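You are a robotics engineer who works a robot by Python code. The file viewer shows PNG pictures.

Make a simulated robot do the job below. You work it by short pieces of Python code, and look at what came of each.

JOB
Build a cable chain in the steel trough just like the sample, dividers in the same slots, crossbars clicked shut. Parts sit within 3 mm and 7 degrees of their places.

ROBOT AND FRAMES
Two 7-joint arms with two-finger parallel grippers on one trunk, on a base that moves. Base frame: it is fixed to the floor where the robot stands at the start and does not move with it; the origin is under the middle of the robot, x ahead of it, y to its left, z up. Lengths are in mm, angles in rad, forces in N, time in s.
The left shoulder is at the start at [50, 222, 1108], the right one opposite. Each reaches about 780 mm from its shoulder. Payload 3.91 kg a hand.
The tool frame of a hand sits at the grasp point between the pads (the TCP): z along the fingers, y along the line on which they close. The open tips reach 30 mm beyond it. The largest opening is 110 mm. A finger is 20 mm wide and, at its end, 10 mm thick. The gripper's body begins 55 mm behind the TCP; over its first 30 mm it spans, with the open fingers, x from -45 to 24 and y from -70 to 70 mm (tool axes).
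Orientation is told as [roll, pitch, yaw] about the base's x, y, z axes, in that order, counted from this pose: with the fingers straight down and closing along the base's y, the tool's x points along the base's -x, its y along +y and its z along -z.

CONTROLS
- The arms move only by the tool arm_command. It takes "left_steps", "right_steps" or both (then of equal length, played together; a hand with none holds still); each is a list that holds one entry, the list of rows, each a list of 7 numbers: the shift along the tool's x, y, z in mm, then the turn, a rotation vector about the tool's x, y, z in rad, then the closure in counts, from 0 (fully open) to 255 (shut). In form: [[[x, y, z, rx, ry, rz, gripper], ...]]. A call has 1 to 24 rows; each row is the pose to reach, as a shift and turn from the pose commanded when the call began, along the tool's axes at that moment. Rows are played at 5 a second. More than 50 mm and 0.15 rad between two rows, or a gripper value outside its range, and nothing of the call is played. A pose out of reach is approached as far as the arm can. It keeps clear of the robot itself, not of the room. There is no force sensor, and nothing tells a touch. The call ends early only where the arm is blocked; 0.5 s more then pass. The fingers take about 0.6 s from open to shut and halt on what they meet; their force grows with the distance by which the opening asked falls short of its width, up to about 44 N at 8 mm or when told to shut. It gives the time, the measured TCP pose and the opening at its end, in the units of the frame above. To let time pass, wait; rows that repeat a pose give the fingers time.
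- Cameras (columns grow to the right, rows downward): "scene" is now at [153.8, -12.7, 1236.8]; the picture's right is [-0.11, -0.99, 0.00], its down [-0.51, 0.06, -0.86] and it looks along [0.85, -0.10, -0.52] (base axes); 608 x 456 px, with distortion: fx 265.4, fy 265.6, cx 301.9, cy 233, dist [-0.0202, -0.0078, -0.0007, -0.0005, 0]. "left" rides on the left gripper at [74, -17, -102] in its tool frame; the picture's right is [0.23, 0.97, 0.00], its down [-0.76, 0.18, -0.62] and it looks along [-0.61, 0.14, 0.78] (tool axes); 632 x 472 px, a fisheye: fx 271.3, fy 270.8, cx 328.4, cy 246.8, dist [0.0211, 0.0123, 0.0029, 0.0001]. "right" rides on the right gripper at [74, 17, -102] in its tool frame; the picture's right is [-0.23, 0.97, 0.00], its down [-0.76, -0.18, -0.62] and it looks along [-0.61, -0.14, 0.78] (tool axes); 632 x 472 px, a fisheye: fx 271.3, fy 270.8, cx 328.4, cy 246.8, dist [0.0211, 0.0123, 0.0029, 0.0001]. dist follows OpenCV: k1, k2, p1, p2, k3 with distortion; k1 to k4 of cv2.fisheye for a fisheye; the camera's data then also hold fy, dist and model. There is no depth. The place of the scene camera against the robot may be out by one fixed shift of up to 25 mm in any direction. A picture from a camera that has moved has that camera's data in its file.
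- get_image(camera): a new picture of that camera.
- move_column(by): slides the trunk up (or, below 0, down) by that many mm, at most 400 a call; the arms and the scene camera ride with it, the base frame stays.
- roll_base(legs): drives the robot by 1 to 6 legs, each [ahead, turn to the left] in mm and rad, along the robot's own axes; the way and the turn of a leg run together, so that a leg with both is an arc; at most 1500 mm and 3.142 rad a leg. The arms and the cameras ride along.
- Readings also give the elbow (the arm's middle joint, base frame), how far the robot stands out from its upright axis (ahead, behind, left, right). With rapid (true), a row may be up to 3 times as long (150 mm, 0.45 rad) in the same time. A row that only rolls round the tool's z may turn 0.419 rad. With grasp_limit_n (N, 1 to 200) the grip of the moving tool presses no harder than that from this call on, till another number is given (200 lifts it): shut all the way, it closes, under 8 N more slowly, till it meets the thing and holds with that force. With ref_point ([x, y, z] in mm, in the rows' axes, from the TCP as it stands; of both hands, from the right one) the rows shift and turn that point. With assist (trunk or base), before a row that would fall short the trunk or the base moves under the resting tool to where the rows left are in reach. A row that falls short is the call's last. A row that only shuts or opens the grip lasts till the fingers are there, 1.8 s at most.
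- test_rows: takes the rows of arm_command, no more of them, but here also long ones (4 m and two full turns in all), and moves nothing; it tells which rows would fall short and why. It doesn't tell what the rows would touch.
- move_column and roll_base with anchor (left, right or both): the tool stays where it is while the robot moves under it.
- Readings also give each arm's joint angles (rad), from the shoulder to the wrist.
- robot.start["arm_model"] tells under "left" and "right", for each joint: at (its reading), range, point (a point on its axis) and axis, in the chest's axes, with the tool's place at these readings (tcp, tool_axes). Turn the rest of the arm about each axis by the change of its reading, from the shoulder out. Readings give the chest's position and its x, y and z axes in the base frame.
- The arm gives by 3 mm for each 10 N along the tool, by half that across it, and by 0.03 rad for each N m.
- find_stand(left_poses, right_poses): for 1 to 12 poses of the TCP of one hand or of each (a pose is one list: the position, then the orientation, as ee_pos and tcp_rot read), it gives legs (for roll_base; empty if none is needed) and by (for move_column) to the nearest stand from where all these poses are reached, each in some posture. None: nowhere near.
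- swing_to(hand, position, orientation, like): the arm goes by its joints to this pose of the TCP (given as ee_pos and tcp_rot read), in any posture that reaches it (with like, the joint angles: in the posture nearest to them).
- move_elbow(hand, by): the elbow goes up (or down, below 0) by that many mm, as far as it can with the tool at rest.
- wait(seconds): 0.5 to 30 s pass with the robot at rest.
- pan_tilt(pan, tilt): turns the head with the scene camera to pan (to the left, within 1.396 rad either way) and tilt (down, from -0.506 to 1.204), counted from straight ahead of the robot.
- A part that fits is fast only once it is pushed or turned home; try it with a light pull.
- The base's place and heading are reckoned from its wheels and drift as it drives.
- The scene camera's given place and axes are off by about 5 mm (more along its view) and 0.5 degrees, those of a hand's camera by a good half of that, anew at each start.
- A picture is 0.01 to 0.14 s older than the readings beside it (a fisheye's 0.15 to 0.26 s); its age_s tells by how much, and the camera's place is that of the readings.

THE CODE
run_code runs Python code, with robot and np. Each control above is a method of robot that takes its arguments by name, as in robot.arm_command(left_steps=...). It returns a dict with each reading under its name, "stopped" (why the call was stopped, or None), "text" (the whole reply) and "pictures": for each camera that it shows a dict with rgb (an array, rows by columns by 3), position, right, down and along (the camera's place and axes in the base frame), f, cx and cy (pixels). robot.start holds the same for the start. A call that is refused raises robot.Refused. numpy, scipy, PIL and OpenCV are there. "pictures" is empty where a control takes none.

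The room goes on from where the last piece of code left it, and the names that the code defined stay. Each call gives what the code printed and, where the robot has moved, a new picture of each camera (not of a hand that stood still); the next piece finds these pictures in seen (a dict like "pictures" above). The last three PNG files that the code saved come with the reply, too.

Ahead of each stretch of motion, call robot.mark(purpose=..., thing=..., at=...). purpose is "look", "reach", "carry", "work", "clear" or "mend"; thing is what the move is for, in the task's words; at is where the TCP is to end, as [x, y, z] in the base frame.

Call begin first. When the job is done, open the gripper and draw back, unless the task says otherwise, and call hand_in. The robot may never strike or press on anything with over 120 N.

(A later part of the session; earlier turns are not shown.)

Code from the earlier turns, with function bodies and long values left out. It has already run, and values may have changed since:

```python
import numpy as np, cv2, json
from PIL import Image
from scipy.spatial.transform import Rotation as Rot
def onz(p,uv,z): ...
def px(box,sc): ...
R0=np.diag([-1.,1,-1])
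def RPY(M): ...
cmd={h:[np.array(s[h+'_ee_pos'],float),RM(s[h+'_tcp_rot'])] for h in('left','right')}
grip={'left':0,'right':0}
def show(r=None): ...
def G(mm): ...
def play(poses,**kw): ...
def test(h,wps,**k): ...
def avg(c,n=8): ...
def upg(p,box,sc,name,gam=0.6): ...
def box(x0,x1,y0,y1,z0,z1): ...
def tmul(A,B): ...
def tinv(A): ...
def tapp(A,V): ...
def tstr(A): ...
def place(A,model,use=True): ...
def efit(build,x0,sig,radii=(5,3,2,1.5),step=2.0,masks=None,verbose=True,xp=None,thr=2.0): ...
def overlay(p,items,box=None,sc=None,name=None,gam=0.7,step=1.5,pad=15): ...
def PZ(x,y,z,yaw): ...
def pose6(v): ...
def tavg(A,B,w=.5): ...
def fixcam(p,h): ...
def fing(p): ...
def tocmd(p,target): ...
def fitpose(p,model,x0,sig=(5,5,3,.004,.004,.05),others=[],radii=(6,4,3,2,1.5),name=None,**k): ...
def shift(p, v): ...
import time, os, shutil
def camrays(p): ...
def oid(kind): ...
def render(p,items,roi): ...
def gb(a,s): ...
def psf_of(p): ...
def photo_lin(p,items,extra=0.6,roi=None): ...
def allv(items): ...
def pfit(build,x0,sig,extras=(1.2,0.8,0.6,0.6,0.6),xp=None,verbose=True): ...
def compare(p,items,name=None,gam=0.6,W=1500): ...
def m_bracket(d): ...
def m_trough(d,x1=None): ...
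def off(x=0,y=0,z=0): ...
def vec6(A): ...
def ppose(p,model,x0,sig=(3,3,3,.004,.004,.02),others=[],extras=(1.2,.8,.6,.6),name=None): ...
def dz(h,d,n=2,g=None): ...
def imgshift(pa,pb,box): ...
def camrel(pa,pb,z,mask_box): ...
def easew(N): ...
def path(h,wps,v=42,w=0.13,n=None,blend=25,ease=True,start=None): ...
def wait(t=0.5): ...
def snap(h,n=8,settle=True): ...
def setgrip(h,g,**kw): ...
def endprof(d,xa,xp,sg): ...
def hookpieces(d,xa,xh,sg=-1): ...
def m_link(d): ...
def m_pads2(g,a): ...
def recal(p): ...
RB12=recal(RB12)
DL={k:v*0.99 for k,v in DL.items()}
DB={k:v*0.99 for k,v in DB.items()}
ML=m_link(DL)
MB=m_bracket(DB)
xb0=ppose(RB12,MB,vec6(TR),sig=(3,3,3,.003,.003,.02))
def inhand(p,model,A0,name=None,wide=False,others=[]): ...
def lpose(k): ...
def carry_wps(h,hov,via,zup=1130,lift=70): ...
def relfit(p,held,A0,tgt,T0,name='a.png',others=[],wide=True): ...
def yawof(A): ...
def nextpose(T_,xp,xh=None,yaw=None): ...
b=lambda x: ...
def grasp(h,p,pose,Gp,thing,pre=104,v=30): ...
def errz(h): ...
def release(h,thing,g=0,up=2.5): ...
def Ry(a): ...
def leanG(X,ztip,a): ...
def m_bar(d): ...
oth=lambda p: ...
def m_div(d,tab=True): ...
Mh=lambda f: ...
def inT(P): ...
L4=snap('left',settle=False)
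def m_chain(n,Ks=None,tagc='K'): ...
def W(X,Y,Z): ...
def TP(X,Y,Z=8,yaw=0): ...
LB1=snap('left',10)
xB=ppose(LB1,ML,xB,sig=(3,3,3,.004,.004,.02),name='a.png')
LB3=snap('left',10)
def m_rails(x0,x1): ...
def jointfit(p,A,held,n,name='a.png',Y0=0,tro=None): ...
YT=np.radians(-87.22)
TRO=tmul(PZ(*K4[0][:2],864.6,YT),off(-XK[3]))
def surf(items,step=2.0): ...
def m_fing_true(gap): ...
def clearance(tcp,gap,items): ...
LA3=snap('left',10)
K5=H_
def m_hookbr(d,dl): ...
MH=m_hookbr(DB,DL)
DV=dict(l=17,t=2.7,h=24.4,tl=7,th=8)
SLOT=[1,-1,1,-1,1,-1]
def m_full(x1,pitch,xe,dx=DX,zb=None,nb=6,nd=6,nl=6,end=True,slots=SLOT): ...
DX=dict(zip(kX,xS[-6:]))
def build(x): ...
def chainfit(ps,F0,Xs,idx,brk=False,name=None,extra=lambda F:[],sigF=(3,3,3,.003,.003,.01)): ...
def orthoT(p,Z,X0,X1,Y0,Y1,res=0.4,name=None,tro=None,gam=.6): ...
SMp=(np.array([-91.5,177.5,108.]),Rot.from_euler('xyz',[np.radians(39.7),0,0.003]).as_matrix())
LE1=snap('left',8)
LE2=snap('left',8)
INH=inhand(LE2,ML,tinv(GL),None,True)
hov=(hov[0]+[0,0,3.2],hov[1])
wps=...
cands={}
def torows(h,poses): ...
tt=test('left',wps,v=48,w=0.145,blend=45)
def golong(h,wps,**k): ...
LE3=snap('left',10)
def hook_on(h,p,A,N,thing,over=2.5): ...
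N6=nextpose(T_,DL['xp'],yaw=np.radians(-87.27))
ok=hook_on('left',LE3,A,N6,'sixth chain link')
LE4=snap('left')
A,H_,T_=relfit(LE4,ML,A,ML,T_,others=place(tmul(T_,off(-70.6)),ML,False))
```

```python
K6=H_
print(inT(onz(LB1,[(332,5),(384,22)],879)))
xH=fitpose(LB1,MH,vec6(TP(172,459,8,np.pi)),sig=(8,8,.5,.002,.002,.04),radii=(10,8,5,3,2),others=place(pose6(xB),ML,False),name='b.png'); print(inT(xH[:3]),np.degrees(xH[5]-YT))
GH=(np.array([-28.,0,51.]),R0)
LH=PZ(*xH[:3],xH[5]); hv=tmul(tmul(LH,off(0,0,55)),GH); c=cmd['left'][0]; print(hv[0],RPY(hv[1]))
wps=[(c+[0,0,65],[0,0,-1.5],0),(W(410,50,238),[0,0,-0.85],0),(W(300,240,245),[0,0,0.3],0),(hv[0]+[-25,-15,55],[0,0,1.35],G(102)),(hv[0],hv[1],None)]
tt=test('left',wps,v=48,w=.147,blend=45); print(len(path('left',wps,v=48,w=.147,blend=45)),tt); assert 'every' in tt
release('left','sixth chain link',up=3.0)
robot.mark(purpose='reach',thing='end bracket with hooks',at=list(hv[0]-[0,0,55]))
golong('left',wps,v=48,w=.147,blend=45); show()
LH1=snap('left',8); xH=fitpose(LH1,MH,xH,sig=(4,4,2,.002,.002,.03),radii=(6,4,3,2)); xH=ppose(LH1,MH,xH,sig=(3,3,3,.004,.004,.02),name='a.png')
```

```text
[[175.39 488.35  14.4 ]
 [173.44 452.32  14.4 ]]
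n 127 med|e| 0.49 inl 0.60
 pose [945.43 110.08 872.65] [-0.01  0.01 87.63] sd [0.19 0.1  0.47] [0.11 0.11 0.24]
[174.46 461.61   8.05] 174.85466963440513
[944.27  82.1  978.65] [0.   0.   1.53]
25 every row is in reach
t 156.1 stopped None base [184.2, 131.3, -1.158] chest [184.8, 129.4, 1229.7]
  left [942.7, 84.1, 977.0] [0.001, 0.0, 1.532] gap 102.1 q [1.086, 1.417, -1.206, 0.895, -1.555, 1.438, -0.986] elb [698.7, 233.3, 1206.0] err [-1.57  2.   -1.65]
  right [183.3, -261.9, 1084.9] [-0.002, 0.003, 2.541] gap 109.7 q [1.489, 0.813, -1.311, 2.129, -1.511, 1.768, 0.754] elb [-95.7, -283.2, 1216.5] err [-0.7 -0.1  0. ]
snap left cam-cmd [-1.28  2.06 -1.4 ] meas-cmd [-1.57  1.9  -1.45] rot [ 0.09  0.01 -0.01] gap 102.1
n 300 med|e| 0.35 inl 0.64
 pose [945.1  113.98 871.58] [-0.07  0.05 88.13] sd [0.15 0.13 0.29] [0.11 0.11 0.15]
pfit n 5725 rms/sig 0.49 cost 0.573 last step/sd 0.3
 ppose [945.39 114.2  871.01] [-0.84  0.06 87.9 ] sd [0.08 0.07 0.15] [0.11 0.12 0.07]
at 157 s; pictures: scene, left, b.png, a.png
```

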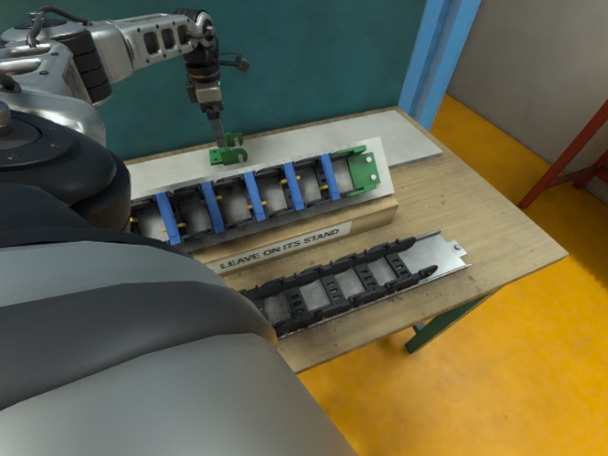

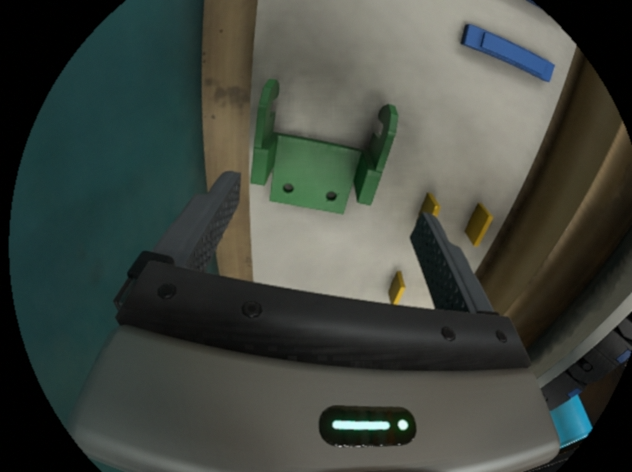

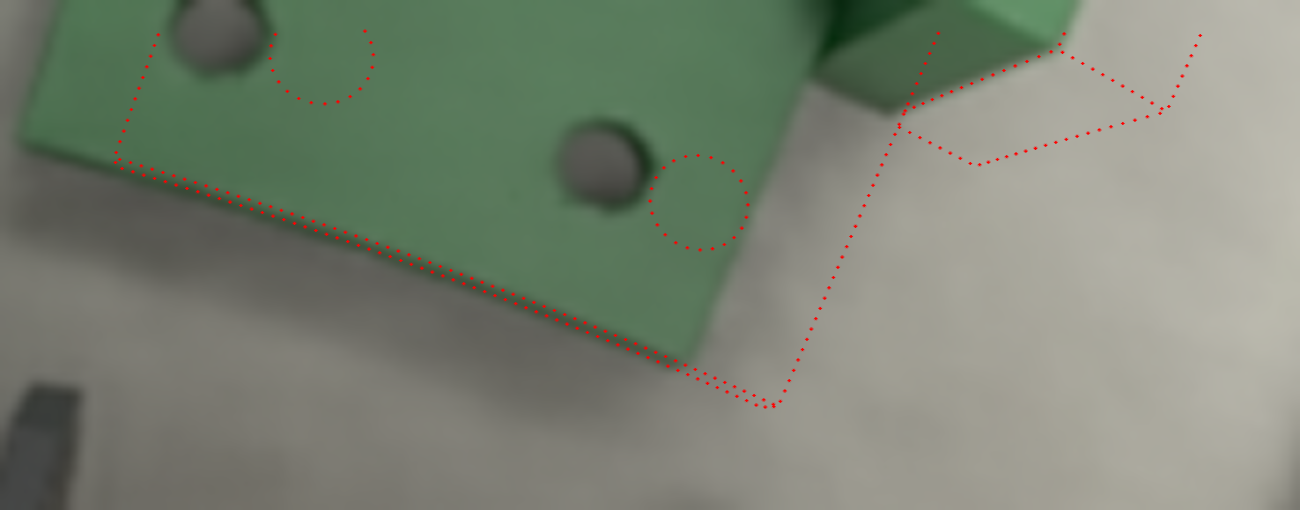

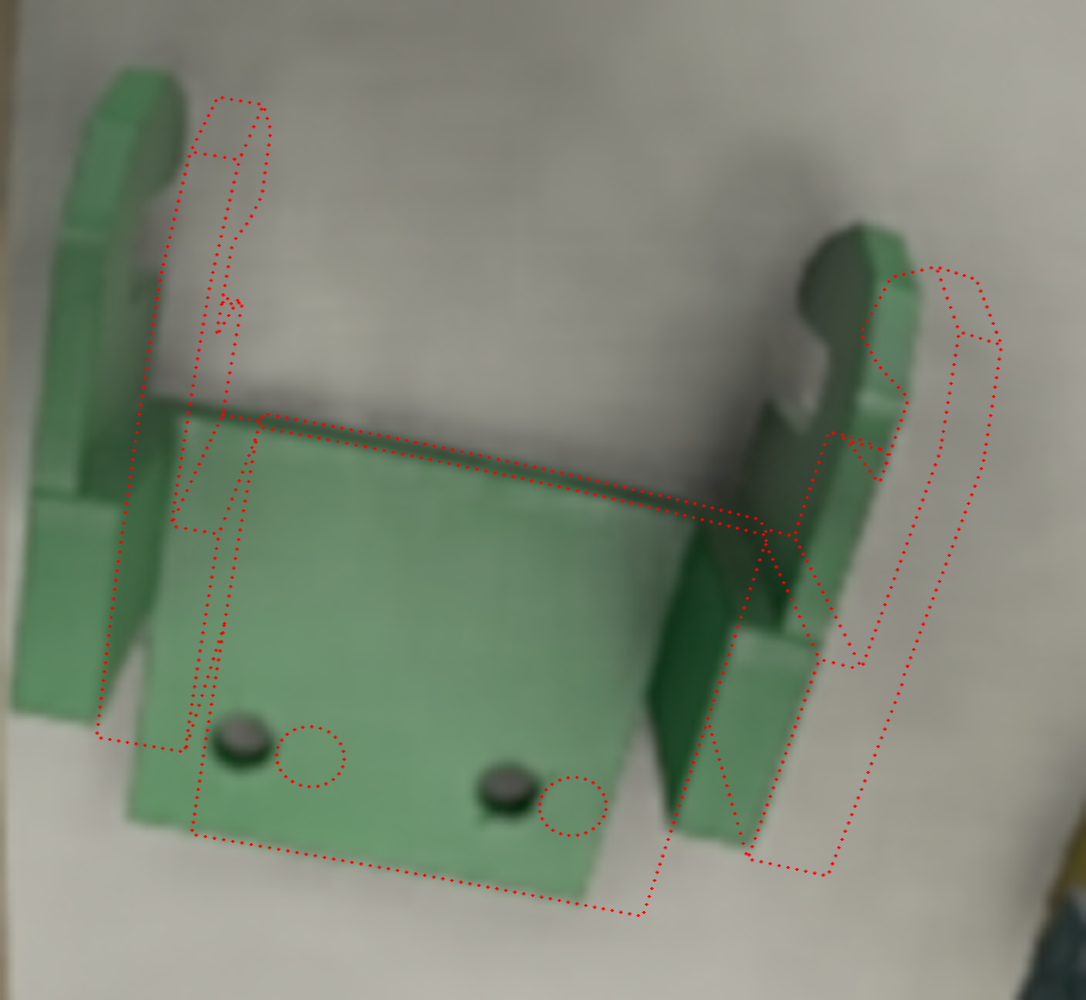

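```python
hh=onz(LH1,[(288.5,188),(331.5,195.5)],878.8); print(hh)
xH=fitpose(LH1,MH,np.r_[hh.mean(0)[:2],872.6,0,0,np.radians(88)],sig=(4,4,2,.002,.002,.03),radii=(4,3,2)); xH=ppose(LH1,MH,xH,sig=(3,3,3,.004,.004,.02),name='a.png')
tg=tocmd(LH1,tmul(PZ(*xH[:3],xH[5]),GH)); print(inT(tg[0]),test('left',[(tg[0],tg[1],0)]))
```

```text
[[972.15 112.35 878.8 ]
 [935.95 112.99 878.8 ]]
n 598 med|e| 0.35 inl 0.74
 pose [954.64 111.92 872.67] [ 0.05 -0.14 88.33] sd [0.07 0.08 0.17] [0.09 0.1  0.07]
pfit n 6003 rms/sig 0.48 cost 0.462 last step/sd 0.9
 ppose [954.67 112.56 873.1 ] [ 0.08 -0.86 88.28] sd [0.04 0.04 0.09] [0.07 0.07 0.04]
[202.38 470.09  60.93] every row is in reach
at 157 s; pictures: scene, a.png
```

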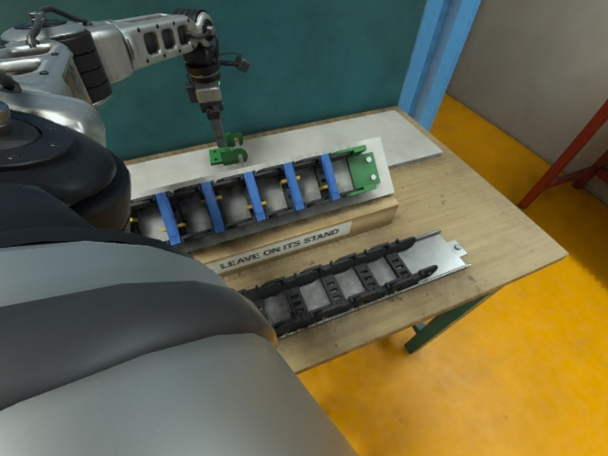

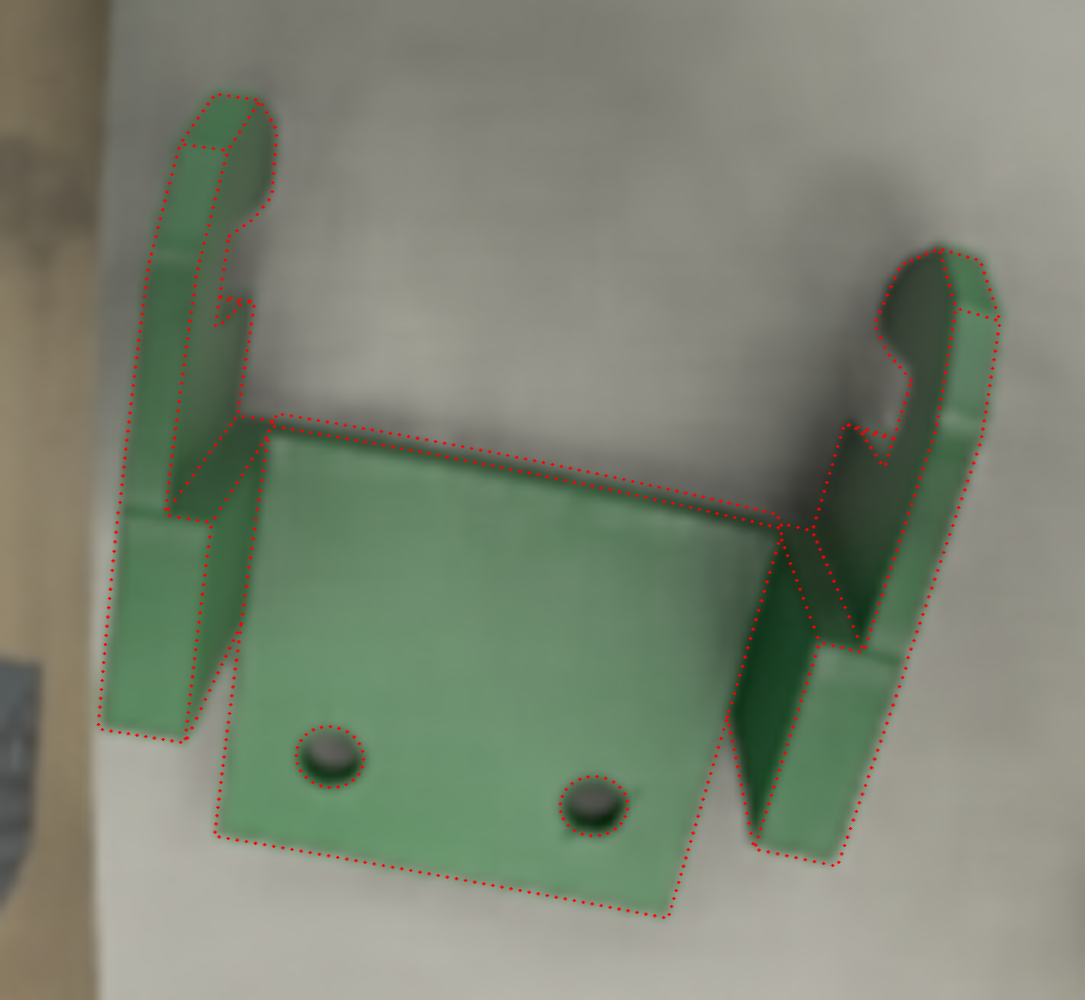

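```python
GH=(np.array([-33.,0,51.]),R0)
grasp('left',LH1,PZ(*xH[:3],xH[5]),GH,'end bracket with hooks',pre=102)
LH2=snap('left',8); INH=inhand(LH2,MH,tinv(GH),None,True)
assert np.abs(INH[0]-tinv(GH)[0]).max()<3
kH=['p0','p1','tp','b0','b1','H','xp','hy','hr']
def build(x):
    d=dict(DB); d.update(zip(kH,x[12:])); m=m_hookbr(d,DL)
    return [(LH1,place(pose6(x[:6]),m)+fing(LH1)),(LH2,place(pose6(x[6:12]),m)+fing(LH2))]
x0=np.r_[xH,vec6(tmul(LH2['tcp'],INH)),[DB[k] for k in kH]]; x0[3:5]=0;x0[9:11]=0
x,sd=pfit(build,x0,[2,2,2,.002,.002,.01]*2+[.7]*9); print(x[:12].reshape(2,6)*[1,1,1,57.3,57.3,57.3],dict(zip(kH,x[12:].round(2).tolist())),[round(DB[k],2) for k in kH])
DH=dict(DB); DH.update(zip(kH,x[12:])); MH=m_hookbr(DH,DL); INH=tmul(tinv(LH2['tcp']),pose6(x[6:12])); print(tstr(INH))
N7=nextpose(K6,DL['xp'],xh=DH['xp'],yaw=np.radians(-87.22))
hov=tocmd(LE3,tmul(tmul(N7,off(0,0,48)),tinv(INH))); c=cmd['left'][0]; print(hov[0],RPY(hov[1]))
wps=[(c+[-3,0,60],[0,0,1.42],None),(W(260,385,228),[0,0,0.75],None),(W(370,215,262),[0,0,-0.1],None),(W(480,50,245),[0,0,-0.95],None),(hov[0]+[3,0,55],[0,0,-1.46],None),(hov[0],hov[1],None)]
tt=test('left',wps,v=48,w=0.147,blend=45); print(len(path('left',wps,v=48,w=0.147,blend=45)),tt)
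```

```text
gap 83.4
snap left cam-cmd [-0.2   2.21 -0.44] meas-cmd [-1.7   0.8  -0.03] rot [ 0.17  0.03 -0.12] gap 83.4
n 825 med|e| 0.40 inl 0.64
 pose [954.99 112.58 874.05] [ 0.22 -1.12 88.28] sd [0.06 0.06 0.1 ] [0.1  0.09 0.05]
pfit n 7742 rms/sig 0.48 cost 0.501 last step/sd 0.1
 ppose [955.06 112.64 874.17] [ 0.12 -1.21 88.23] sd [0.03 0.03 0.05] [0.05 0.05 0.03]
 in hand [-33.47   0.13  51.17] rpy(deg) [-179.91    1.12  179.94]
pfit n 13784 rms/sig 0.35 cost 0.277 last step/sd 0.1
[[954.66 112.72 872.24   0.05   0.06  88.31]
 [954.97 113.17 872.99   0.09  -0.09  88.32]] {'p0': -15.36, 'p1': 43.31, 'tp': 6.73, 'b0': 17.45, 'b1': 43.56, 'H': 42.65, 'xp': 66.13, 'hy': 18.22, 'hr': 4.52} [np.float64(-15.19), np.float64(44.09), np.float64(6.25), np.float64(17.02), np.float64(43.0), np.float64(43.07), np.float64(64.94), np.float64(18.21), np.float64(4.69)]
[-34.     0.24  52.36] rpy(deg) [-179.94    0.    179.86]
[ 502.45 -259.38  966.51] [ 0.    0.   -1.52]
25 every row is in reach
at 159 s; pictures: scene, left
```

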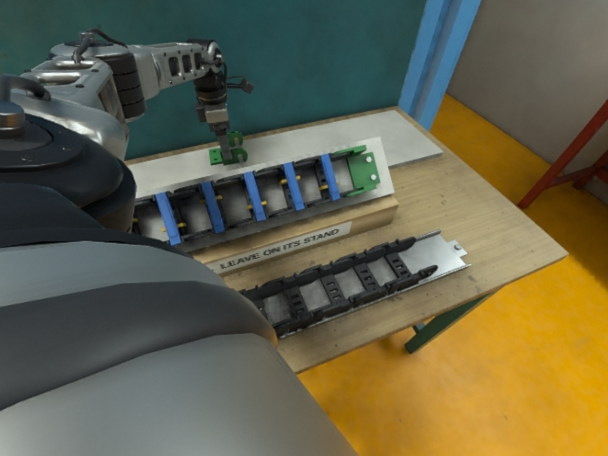

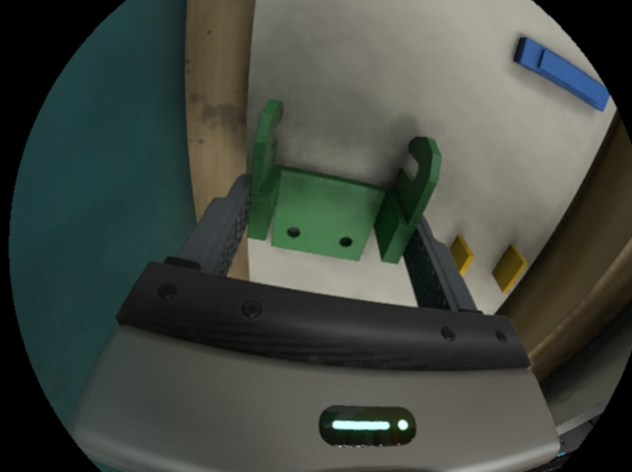

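```python
def maxstep(h,ps):
    pr=[(cmd[h][0],cmd[h][1],0)]+ps
    return max(np.linalg.norm(b[0]-a[0]) for a,b in zip(pr,pr[1:])),max(Rot.from_matrix(a[1].T@b[1]).magnitude() for a,b in zip(pr,pr[1:]))
wps=[(c+[-3,0,60],[0,0,1.35],None),(W(260,385,228),[0,0,0.72],None),(W(370,215,262),[0,0,-0.1],None),(W(480,50,245),[0,0,-0.9],None),(hov[0]+[3,0,55],[0,0,-1.36],None),(hov[0],hov[1],None)]
ps=path('left',wps,v=48,w=0.149,blend=45); print(len(ps),maxstep('left',ps)); tt=test('left',wps,v=48,w=0.149,blend=45); print(tt); assert 'every' in tt
robot.mark(purpose='carry',thing='end bracket with hooks',at=list(hov[0]-[0,0,48]))
golong('left',wps,v=48,w=0.149,blend=45); show()
LH3=snap('left',10)
A,H_,T_=relfit(LH3,MH,INH,ML,K6,others=place(tmul(K6,off(-70.6)),ML,False)); N7=nextpose(T_,DL['xp'],xh=DH['xp']); print('offset',tstr(tmul(tinv(N7),H_)))
```

```text
23 (np.float64(38.953973504112604), 0.14883432117279957)
every row is in reach
t 163.9 stopped None base [184.2, 131.3, -1.158] chest [184.0, 129.7, 1228.8]
  left [501.3, -259.4, 966.9] [0.0, 0.0, -1.52] gap 83.4 q [1.36, 0.559, -1.501, 1.543, -1.747, 1.525, -2.519] elb [640.0, -5.3, 1173.5] err [-1.15 -0.02  0.39]
  right [183.5, -262.0, 1084.9] [-0.002, 0.003, 2.543] gap 109.7 q [1.496, 0.813, -1.314, 2.128, -1.506, 1.768, 0.754] elb [-95.7, -283.2, 1216.5] err [-0.5 -0.2  0. ]
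snap left cam-cmd [-0.96  0.15  0.2 ] meas-cmd [-1.25 -0.02  0.59] rot [0.01 0.13 0.33] gap 83.4
 pose [ 499.88 -190.2   864.68] [  0.25  -0.25 -87.21] sd [0.06 0.06 0.13] [0.1  0.11 0.05]
pfit n 14412 rms/sig 0.46 cost 0.542 last step/sd 0.1
 in hand [-33.98   0.23  52.34] rpy(deg) [-179.8     0.08  179.84]
 target  [ 499.89 -190.24  864.78] rpy(deg) [  0.19  -0.24 -87.28] sd [0.03 0.03 0.07]
 held in target [103.23  -1.31  49.35] rpy(deg) [-0.02  0.19  0.41]
offset [ 1.48 -1.41 49.63] rpy(deg) [ 0.17 -0.05  0.41]
at 164 s; pictures: scene, left, a.png
```

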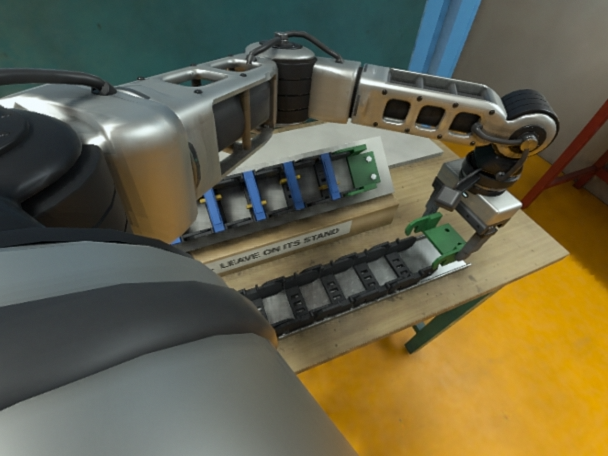

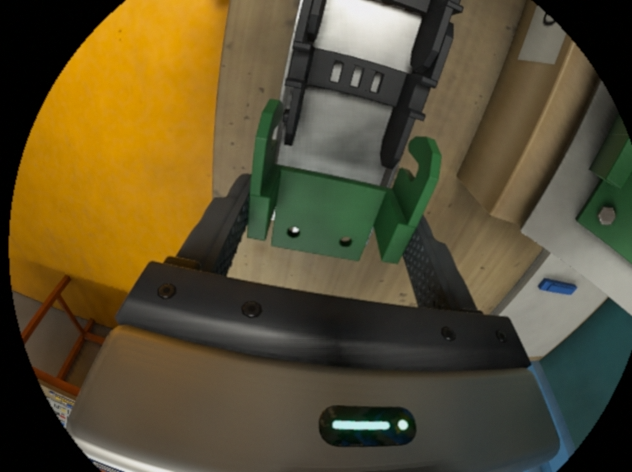

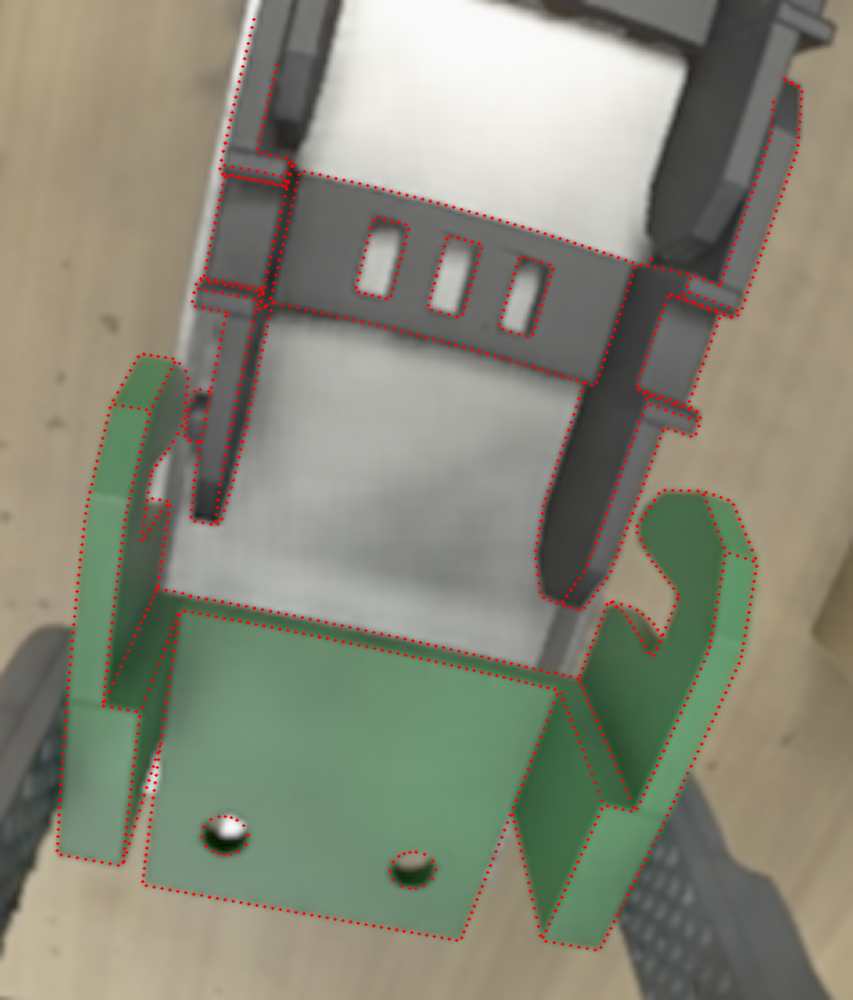

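```python
N7=nextpose(T_,DL['xp'],xh=DH['xp'],yaw=np.radians(-87.27))
ok=hook_on('left',LH3,A,N7,'end bracket with hooks'); print(ok)
LH4=snap('left'); A,H_,T_=relfit(LH4,MH,A,ML,T_,others=place(tmul(T_,off(-70.6)),ML,False)); print('offset',tstr(tmul(tinv(nextpose(T_,DL['xp'],xh=DH['xp'])),H_)))
upg(LH4,(220,120,460,320),5,'b.png',.7)
```

```text
stage 1 lag 1.0
stage 2 lag 1.7
True
snap left cam-cmd [ 0.06 -0.75  2.49] meas-cmd [-1.2  -1.13  2.08] rot [-0.09 -0.1   0.25] gap 83.4
 pose [ 500.29 -191.23  864.4 ] [  0.35  -0.14 -87.4 ] sd [0.04 0.04 0.07] [0.08 0.07 0.04]
pfit n 15139 rms/sig 0.49 cost 0.544 last step/sd 0.1
 in hand [-33.86   0.26  52.51] rpy(deg) [-179.77   -0.16  179.79]
 target  [ 500.29 -191.13  864.47] rpy(deg) [  0.36   0.12 -87.32] sd [0.02 0.02 0.04]
 held in target [101.65   0.34  -0.03] rpy(deg) [-0.11 -0.    0.02]
offset [-0.02  0.47 -0.17] rpy(deg) [0.25 0.12 0.02]
at 167 s; pictures: scene, left, a.png, b.png
```

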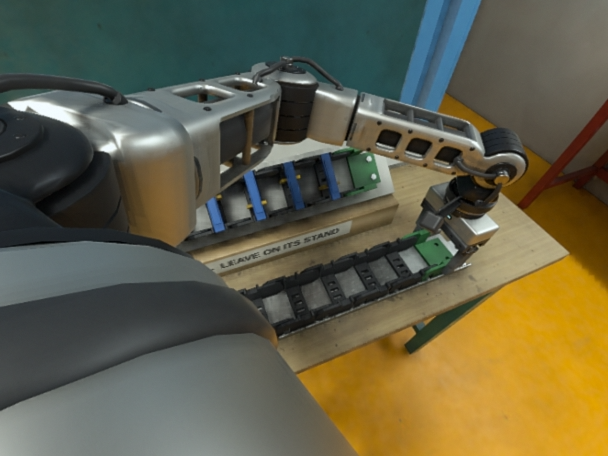

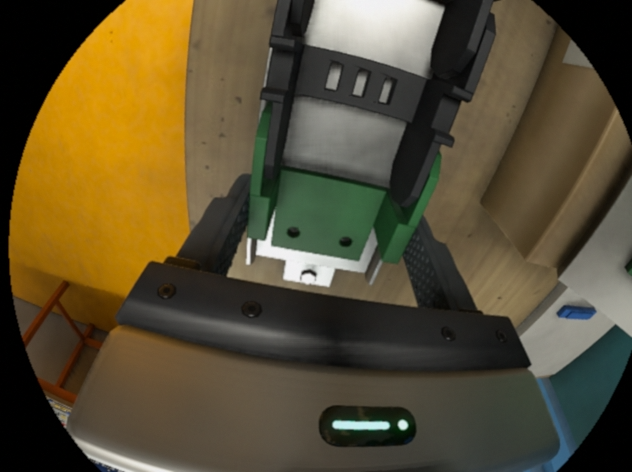

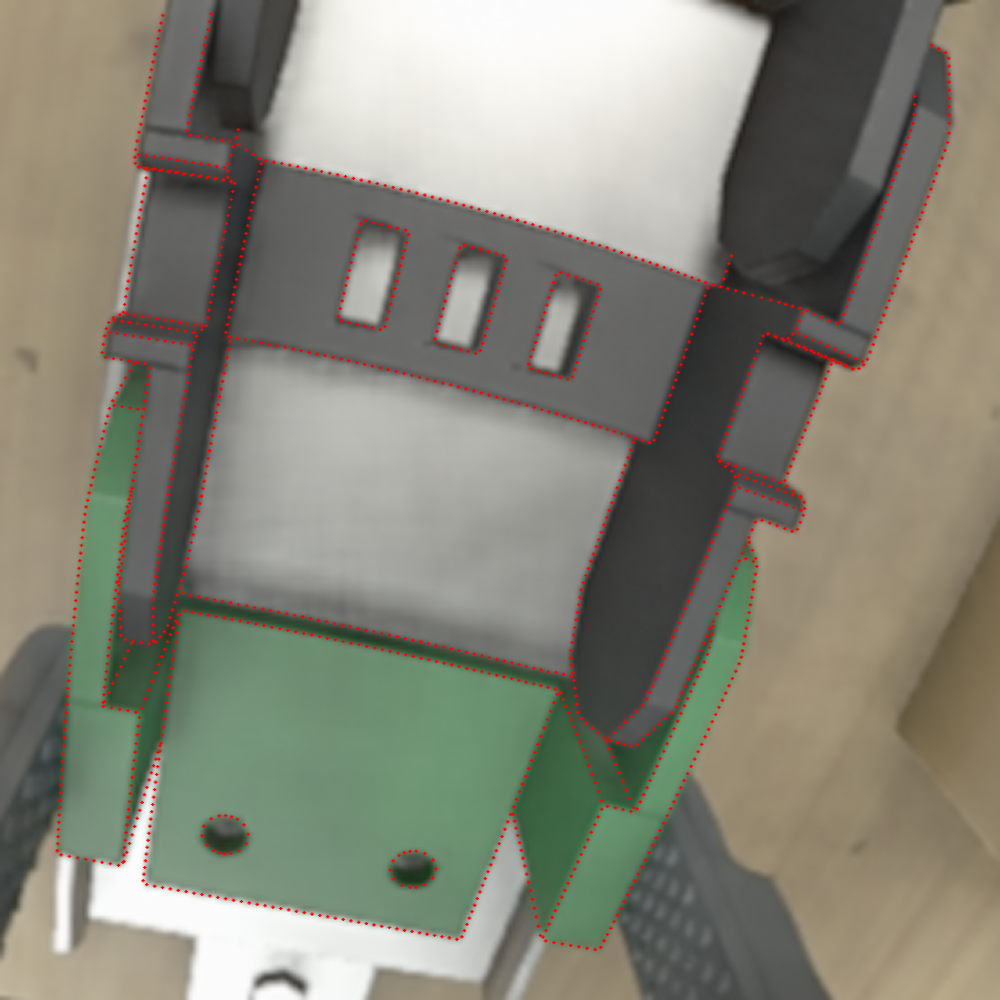

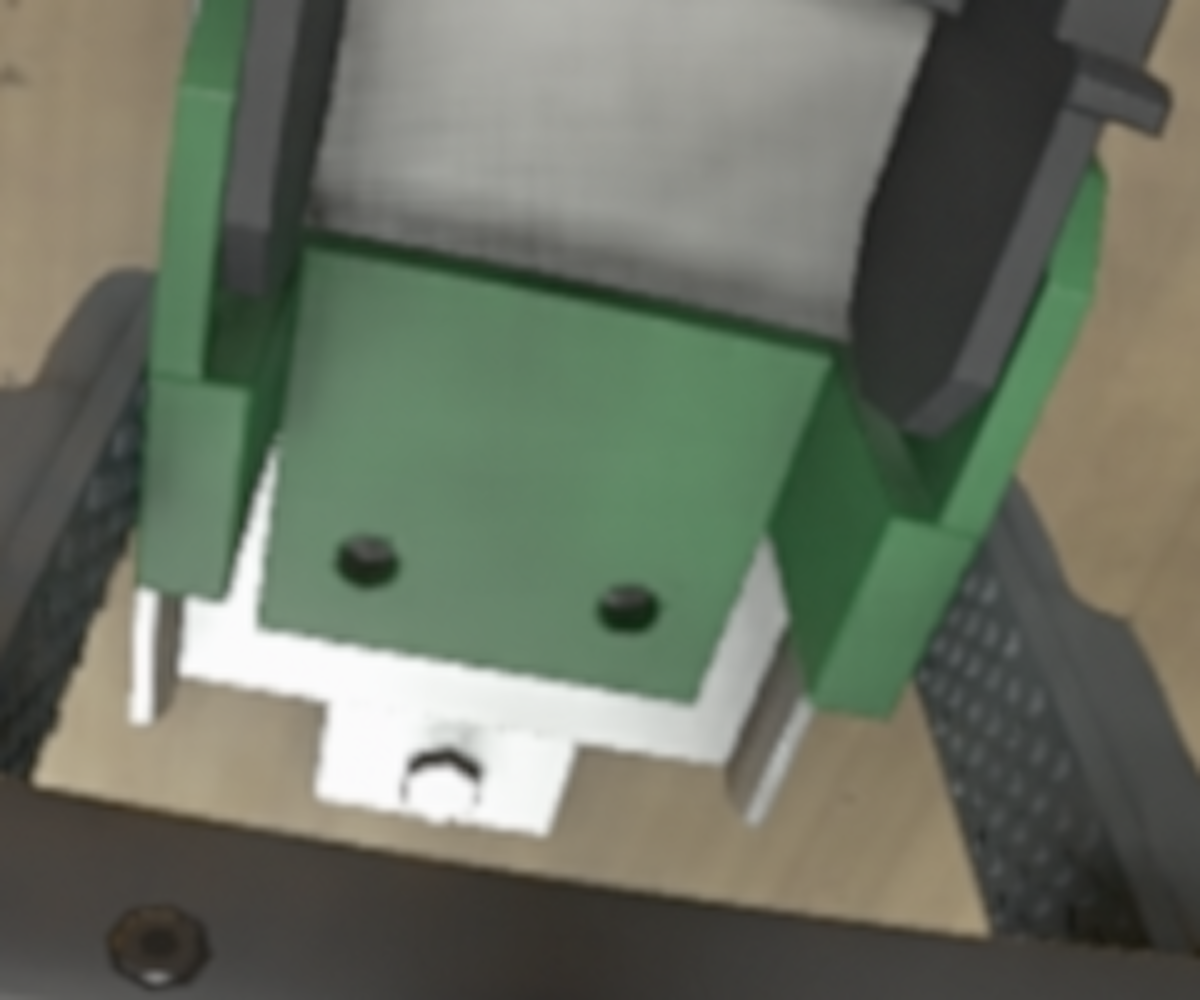

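```python
K7=H_
fq=px((220,120),5)
P=onz(LH4,[fq(180,675),fq(727,764),fq(325,701),fq(578,742),fq(315,797),fq(549,835)],K7[0][2]); print(tapp(tinv(K7),P))
B12=pose6(xb0); upg(RB12,(200,25,420,130),6,'a.png',1.0)
```

```text
[[ 32.61 -43.51   0.26]
 [ 31.93  43.67  -0.12]
 [ 32.72 -20.75   0.16]
 [ 32.38  19.17  -0.02]
 [ 54.19 -19.85   0.2 ]
 [ 54.28  19.62   0.03]]
at 167 s; pictures: a.png
```

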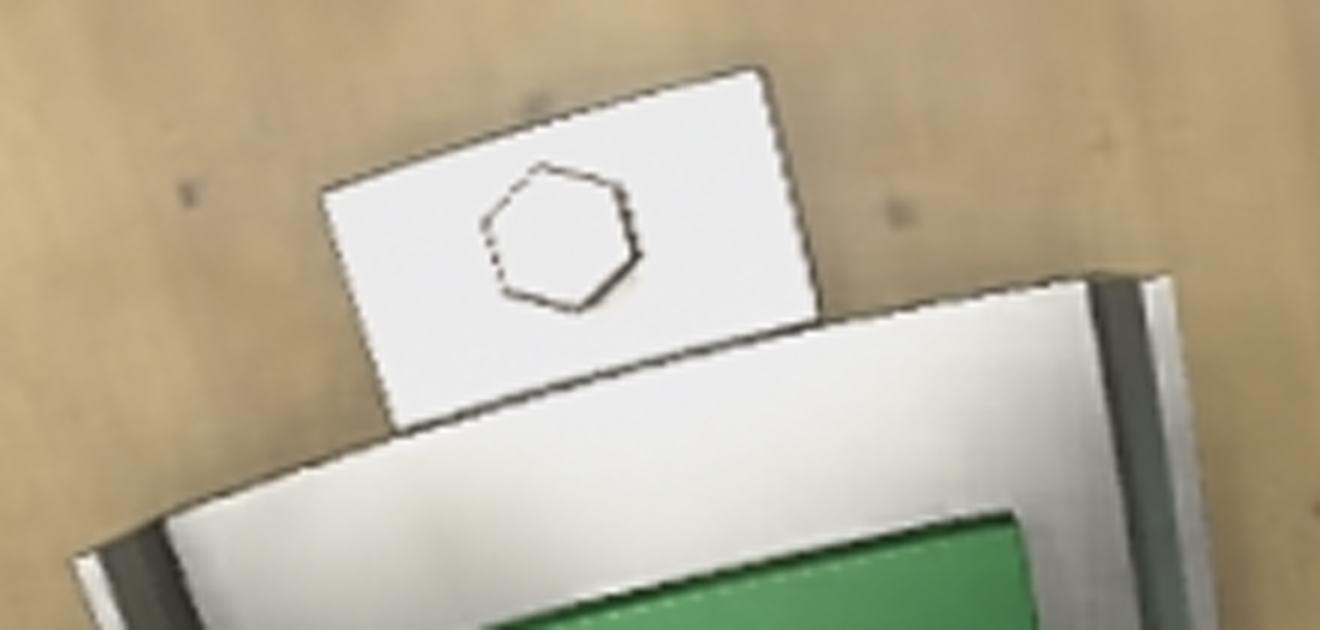

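```python
fq=px((200,25),6)
P=onz(RB12,[fq(168,519),fq(1087,281),fq(397,437),fq(818,325),fq(322,193),fq(761,68)],B12[0][2]); print(tapp(tinv(B12),P))
wait(); R5=snap('right',10,settle=False); S5=avg('scene',4)
upg(R5,(20,20,190,290),3.7,'a.png',.6); upg(S5,(230,220,480,345),5.5,'b.png',.6)
```

```text
[[-34.6  -43.17  -0.01]
 [-34.95  43.07   0.13]
 [-35.11 -19.72   0.03]
 [-35.39  19.11   0.09]
 [-58.73 -19.59   0.07]
 [-58.95  19.5    0.14]]
snap right cam-cmd [1.11 1.61 0.46] meas-cmd [-0.8  0.2  0.1] rot [0.05 0.09 0.11] gap 109.7
at 168 s; pictures: scene, a.png, b.png
```

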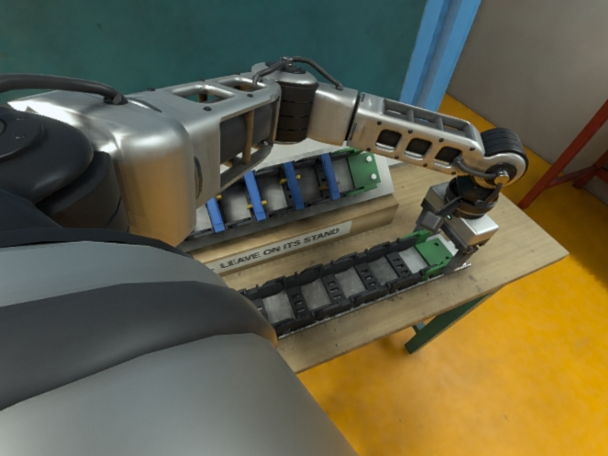

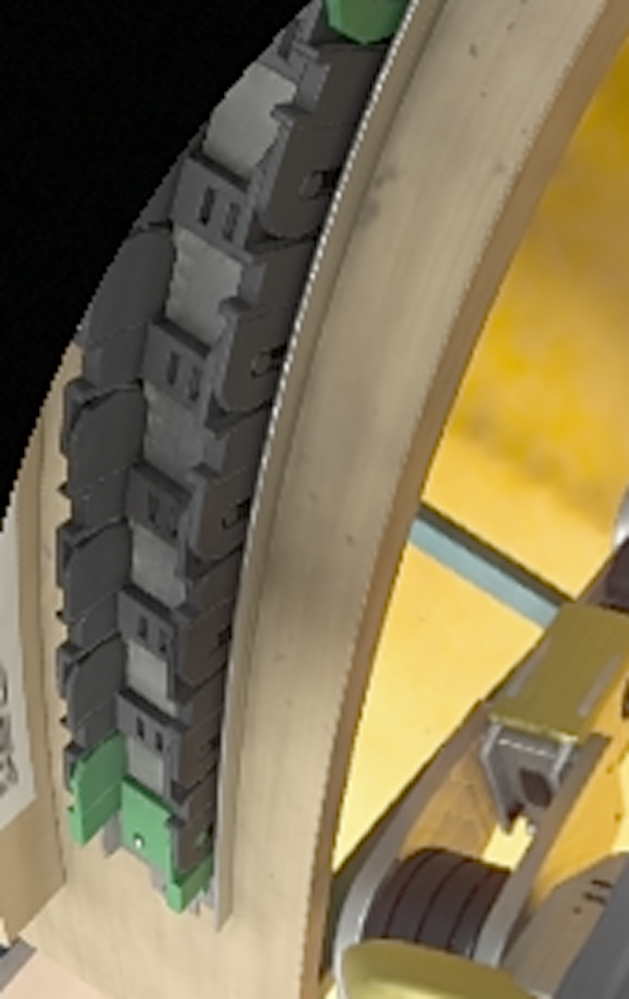

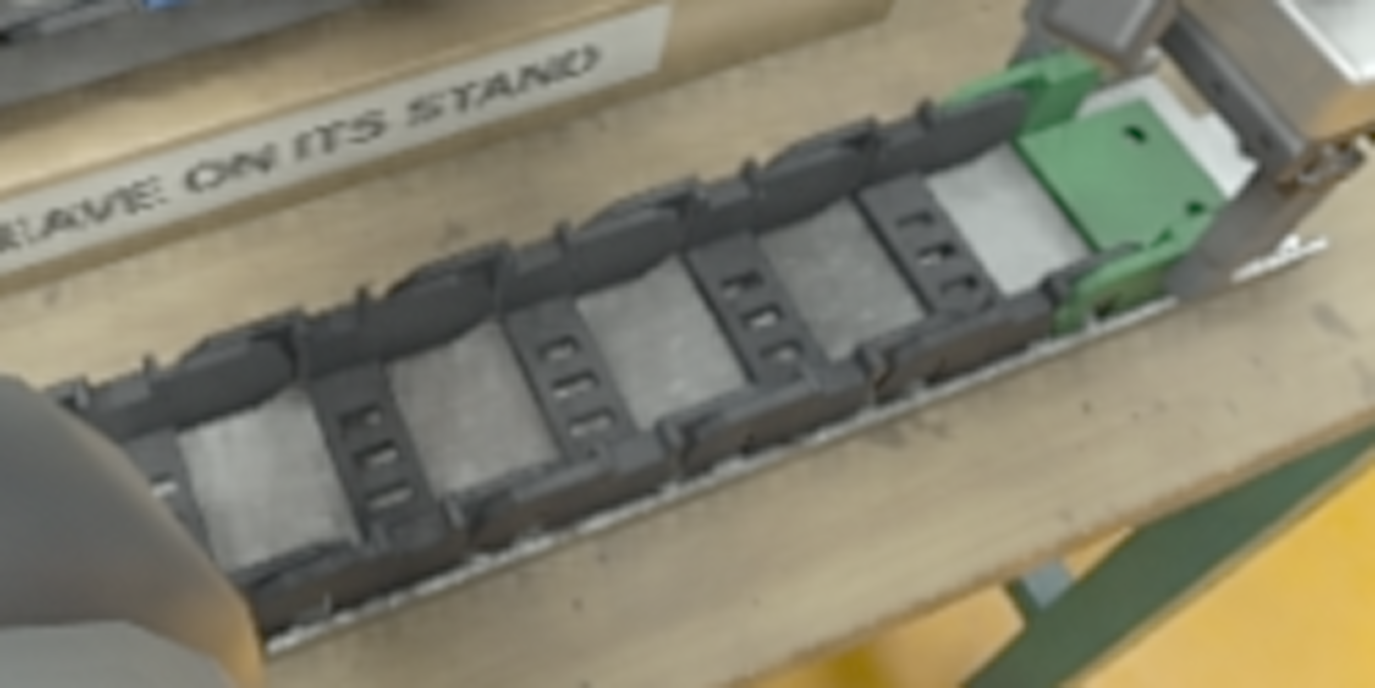

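```python
def m_full(x1,pitch,xe,dx=None,zb=34.44,nb=6,nd=6,nl=6,end=True,slots=SLOT,sc=1.0):
    m=place(off(),MB,'B'); MX_=m_bar(DX if dx is None else dx); MV=m_div(DV,False)
    for i in range(nl):
        X=x1+pitch*i; m+=place(off(X),ML,'K%d'%i)
        if i<nd: m+=place(off(X,slots[i]*DL['sp'],DL['tf']),MV,'V')
        if i<nb: m+=place(off(X,0,zb),MX_,'X')
    if end: m+=place(off(x1+5*pitch+xe),MH,'E')
    return m if sc==1 else [(V*sc,k) for V,k in m]
vs=[recal(p) for p in (L4,LB3,LA3,LE1,LE2,LE3,LH3,LH4)]
x0=vec6(tmul(TRO,SMp)); MF=m_full(101.3,70.8,101.3)
def build(x):
    m=[(V*x[6],k) for V,k in MF]; it=place(pose6(x[:6]),m)
    return [(shift(p,x[7+6*j:13+6*j]),it+fing(p)) for j,p in enumerate(vs)]
t=time.time()
x,sd=efit(build,np.r_[x0,1,np.zeros(6*len(vs))],[5,5,5,.02,.01,.01,.02]+[.8,.8,.8,.002,.002,.002]*len(vs),radii=(6,4,3,2,1.5),step=2.5); print(time.time()-t)
print(x[:3],np.degrees(x[3:6]),'scale',x[6].round(5),sd[6].round(5),'total %.1f'%(x[6]*(101.3*2+354))); print(x[7:].reshape(-1,6)*[1,1,1,57.3,57.3,57.3]); xS2=x.copy()
V=build(x); ims=[overlay(*V[i],step=3,sc=None) for i in(1,3,5,7)]
Image.fromarray(np.hstack([cv2.resize(im,(int(im.shape[1]*800/im.shape[0]),800),interpolation=cv2.INTER_AREA) for im in ims])).save('a.png')
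```

```text
n 4054 med|e| 0.33 inl 0.72
23.875239372253418
[648.05 358.97 973.92] [ 39.78  -0.03 -86.95] scale 0.98937 0.00125 total 550.7
[[-0.03 -1.23  0.96 -0.11 -0.03 -0.05]
 [-0.08  0.66 -0.13 -0.17 -0.06 -0.01]
 [ 0.11  0.66 -0.13 -0.12 -0.01  0.04]
 [-0.62 -0.19  2.82 -0.05  0.13 -0.  ]
 [ 0.17 -0.08 -1.37 -0.01 -0.08  0.  ]
 [ 0.56 -1.01 -0.83  0.03  0.14 -0.07]
 [ 0.05  0.94 -0.87  0.08  0.08  0.04]
 [-0.14  0.33 -0.5   0.01  0.03  0.02]]
at 168 s; pictures: a.png
```

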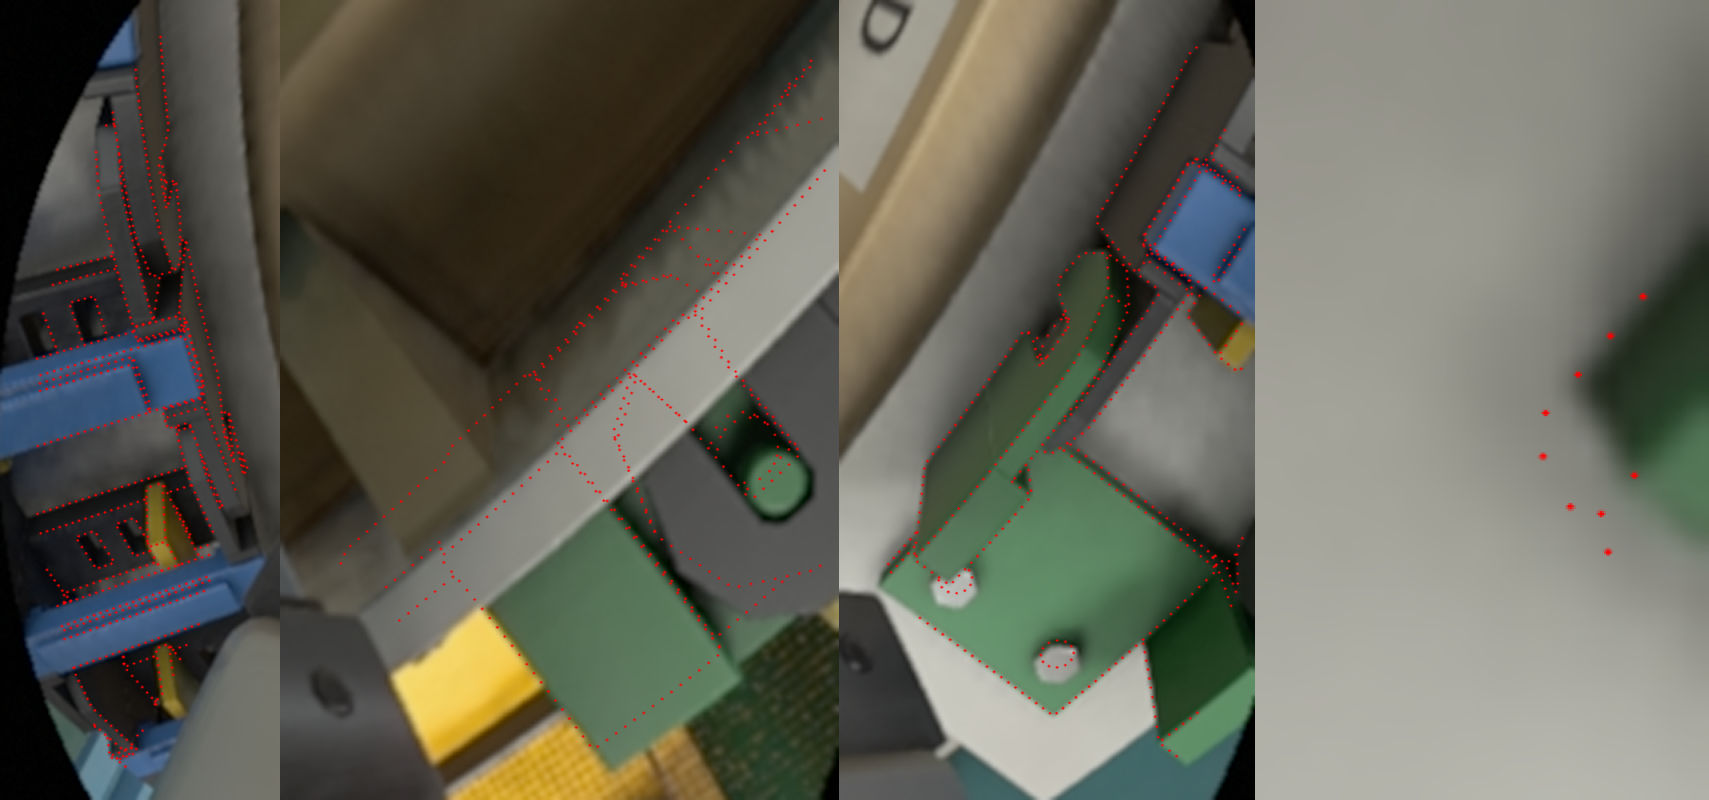

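```python
BOARD=[(box(-48,606,-68,70,-7,-0.05),'o')]
p=vs[3]; upg(p,(560,240,632,360),9,'b.png',.7)
def build1(x): return [(p,place(pose6(x[:6]),MF+BOARD)+fing(p))]
for dy in (0,):
    x=xS2[:6].copy()
    x,sd=efit(build1,x,[4,4,4,.003,.003,.003],radii=(14,10,7,5,3,2),step=2); print(x[:3],np.degrees(x[3:]),sd[:3])
overlay(*build1(x)[0],name='a.png',step=2.5)
```

```text
n 238 med|e| 0.38 inl 0.63
[641.14 359.56 973.78] [ 39.81  -0.19 -87.  ] [0.51 0.14 0.2 ]
at 168 s; pictures: b.png, a.png
```

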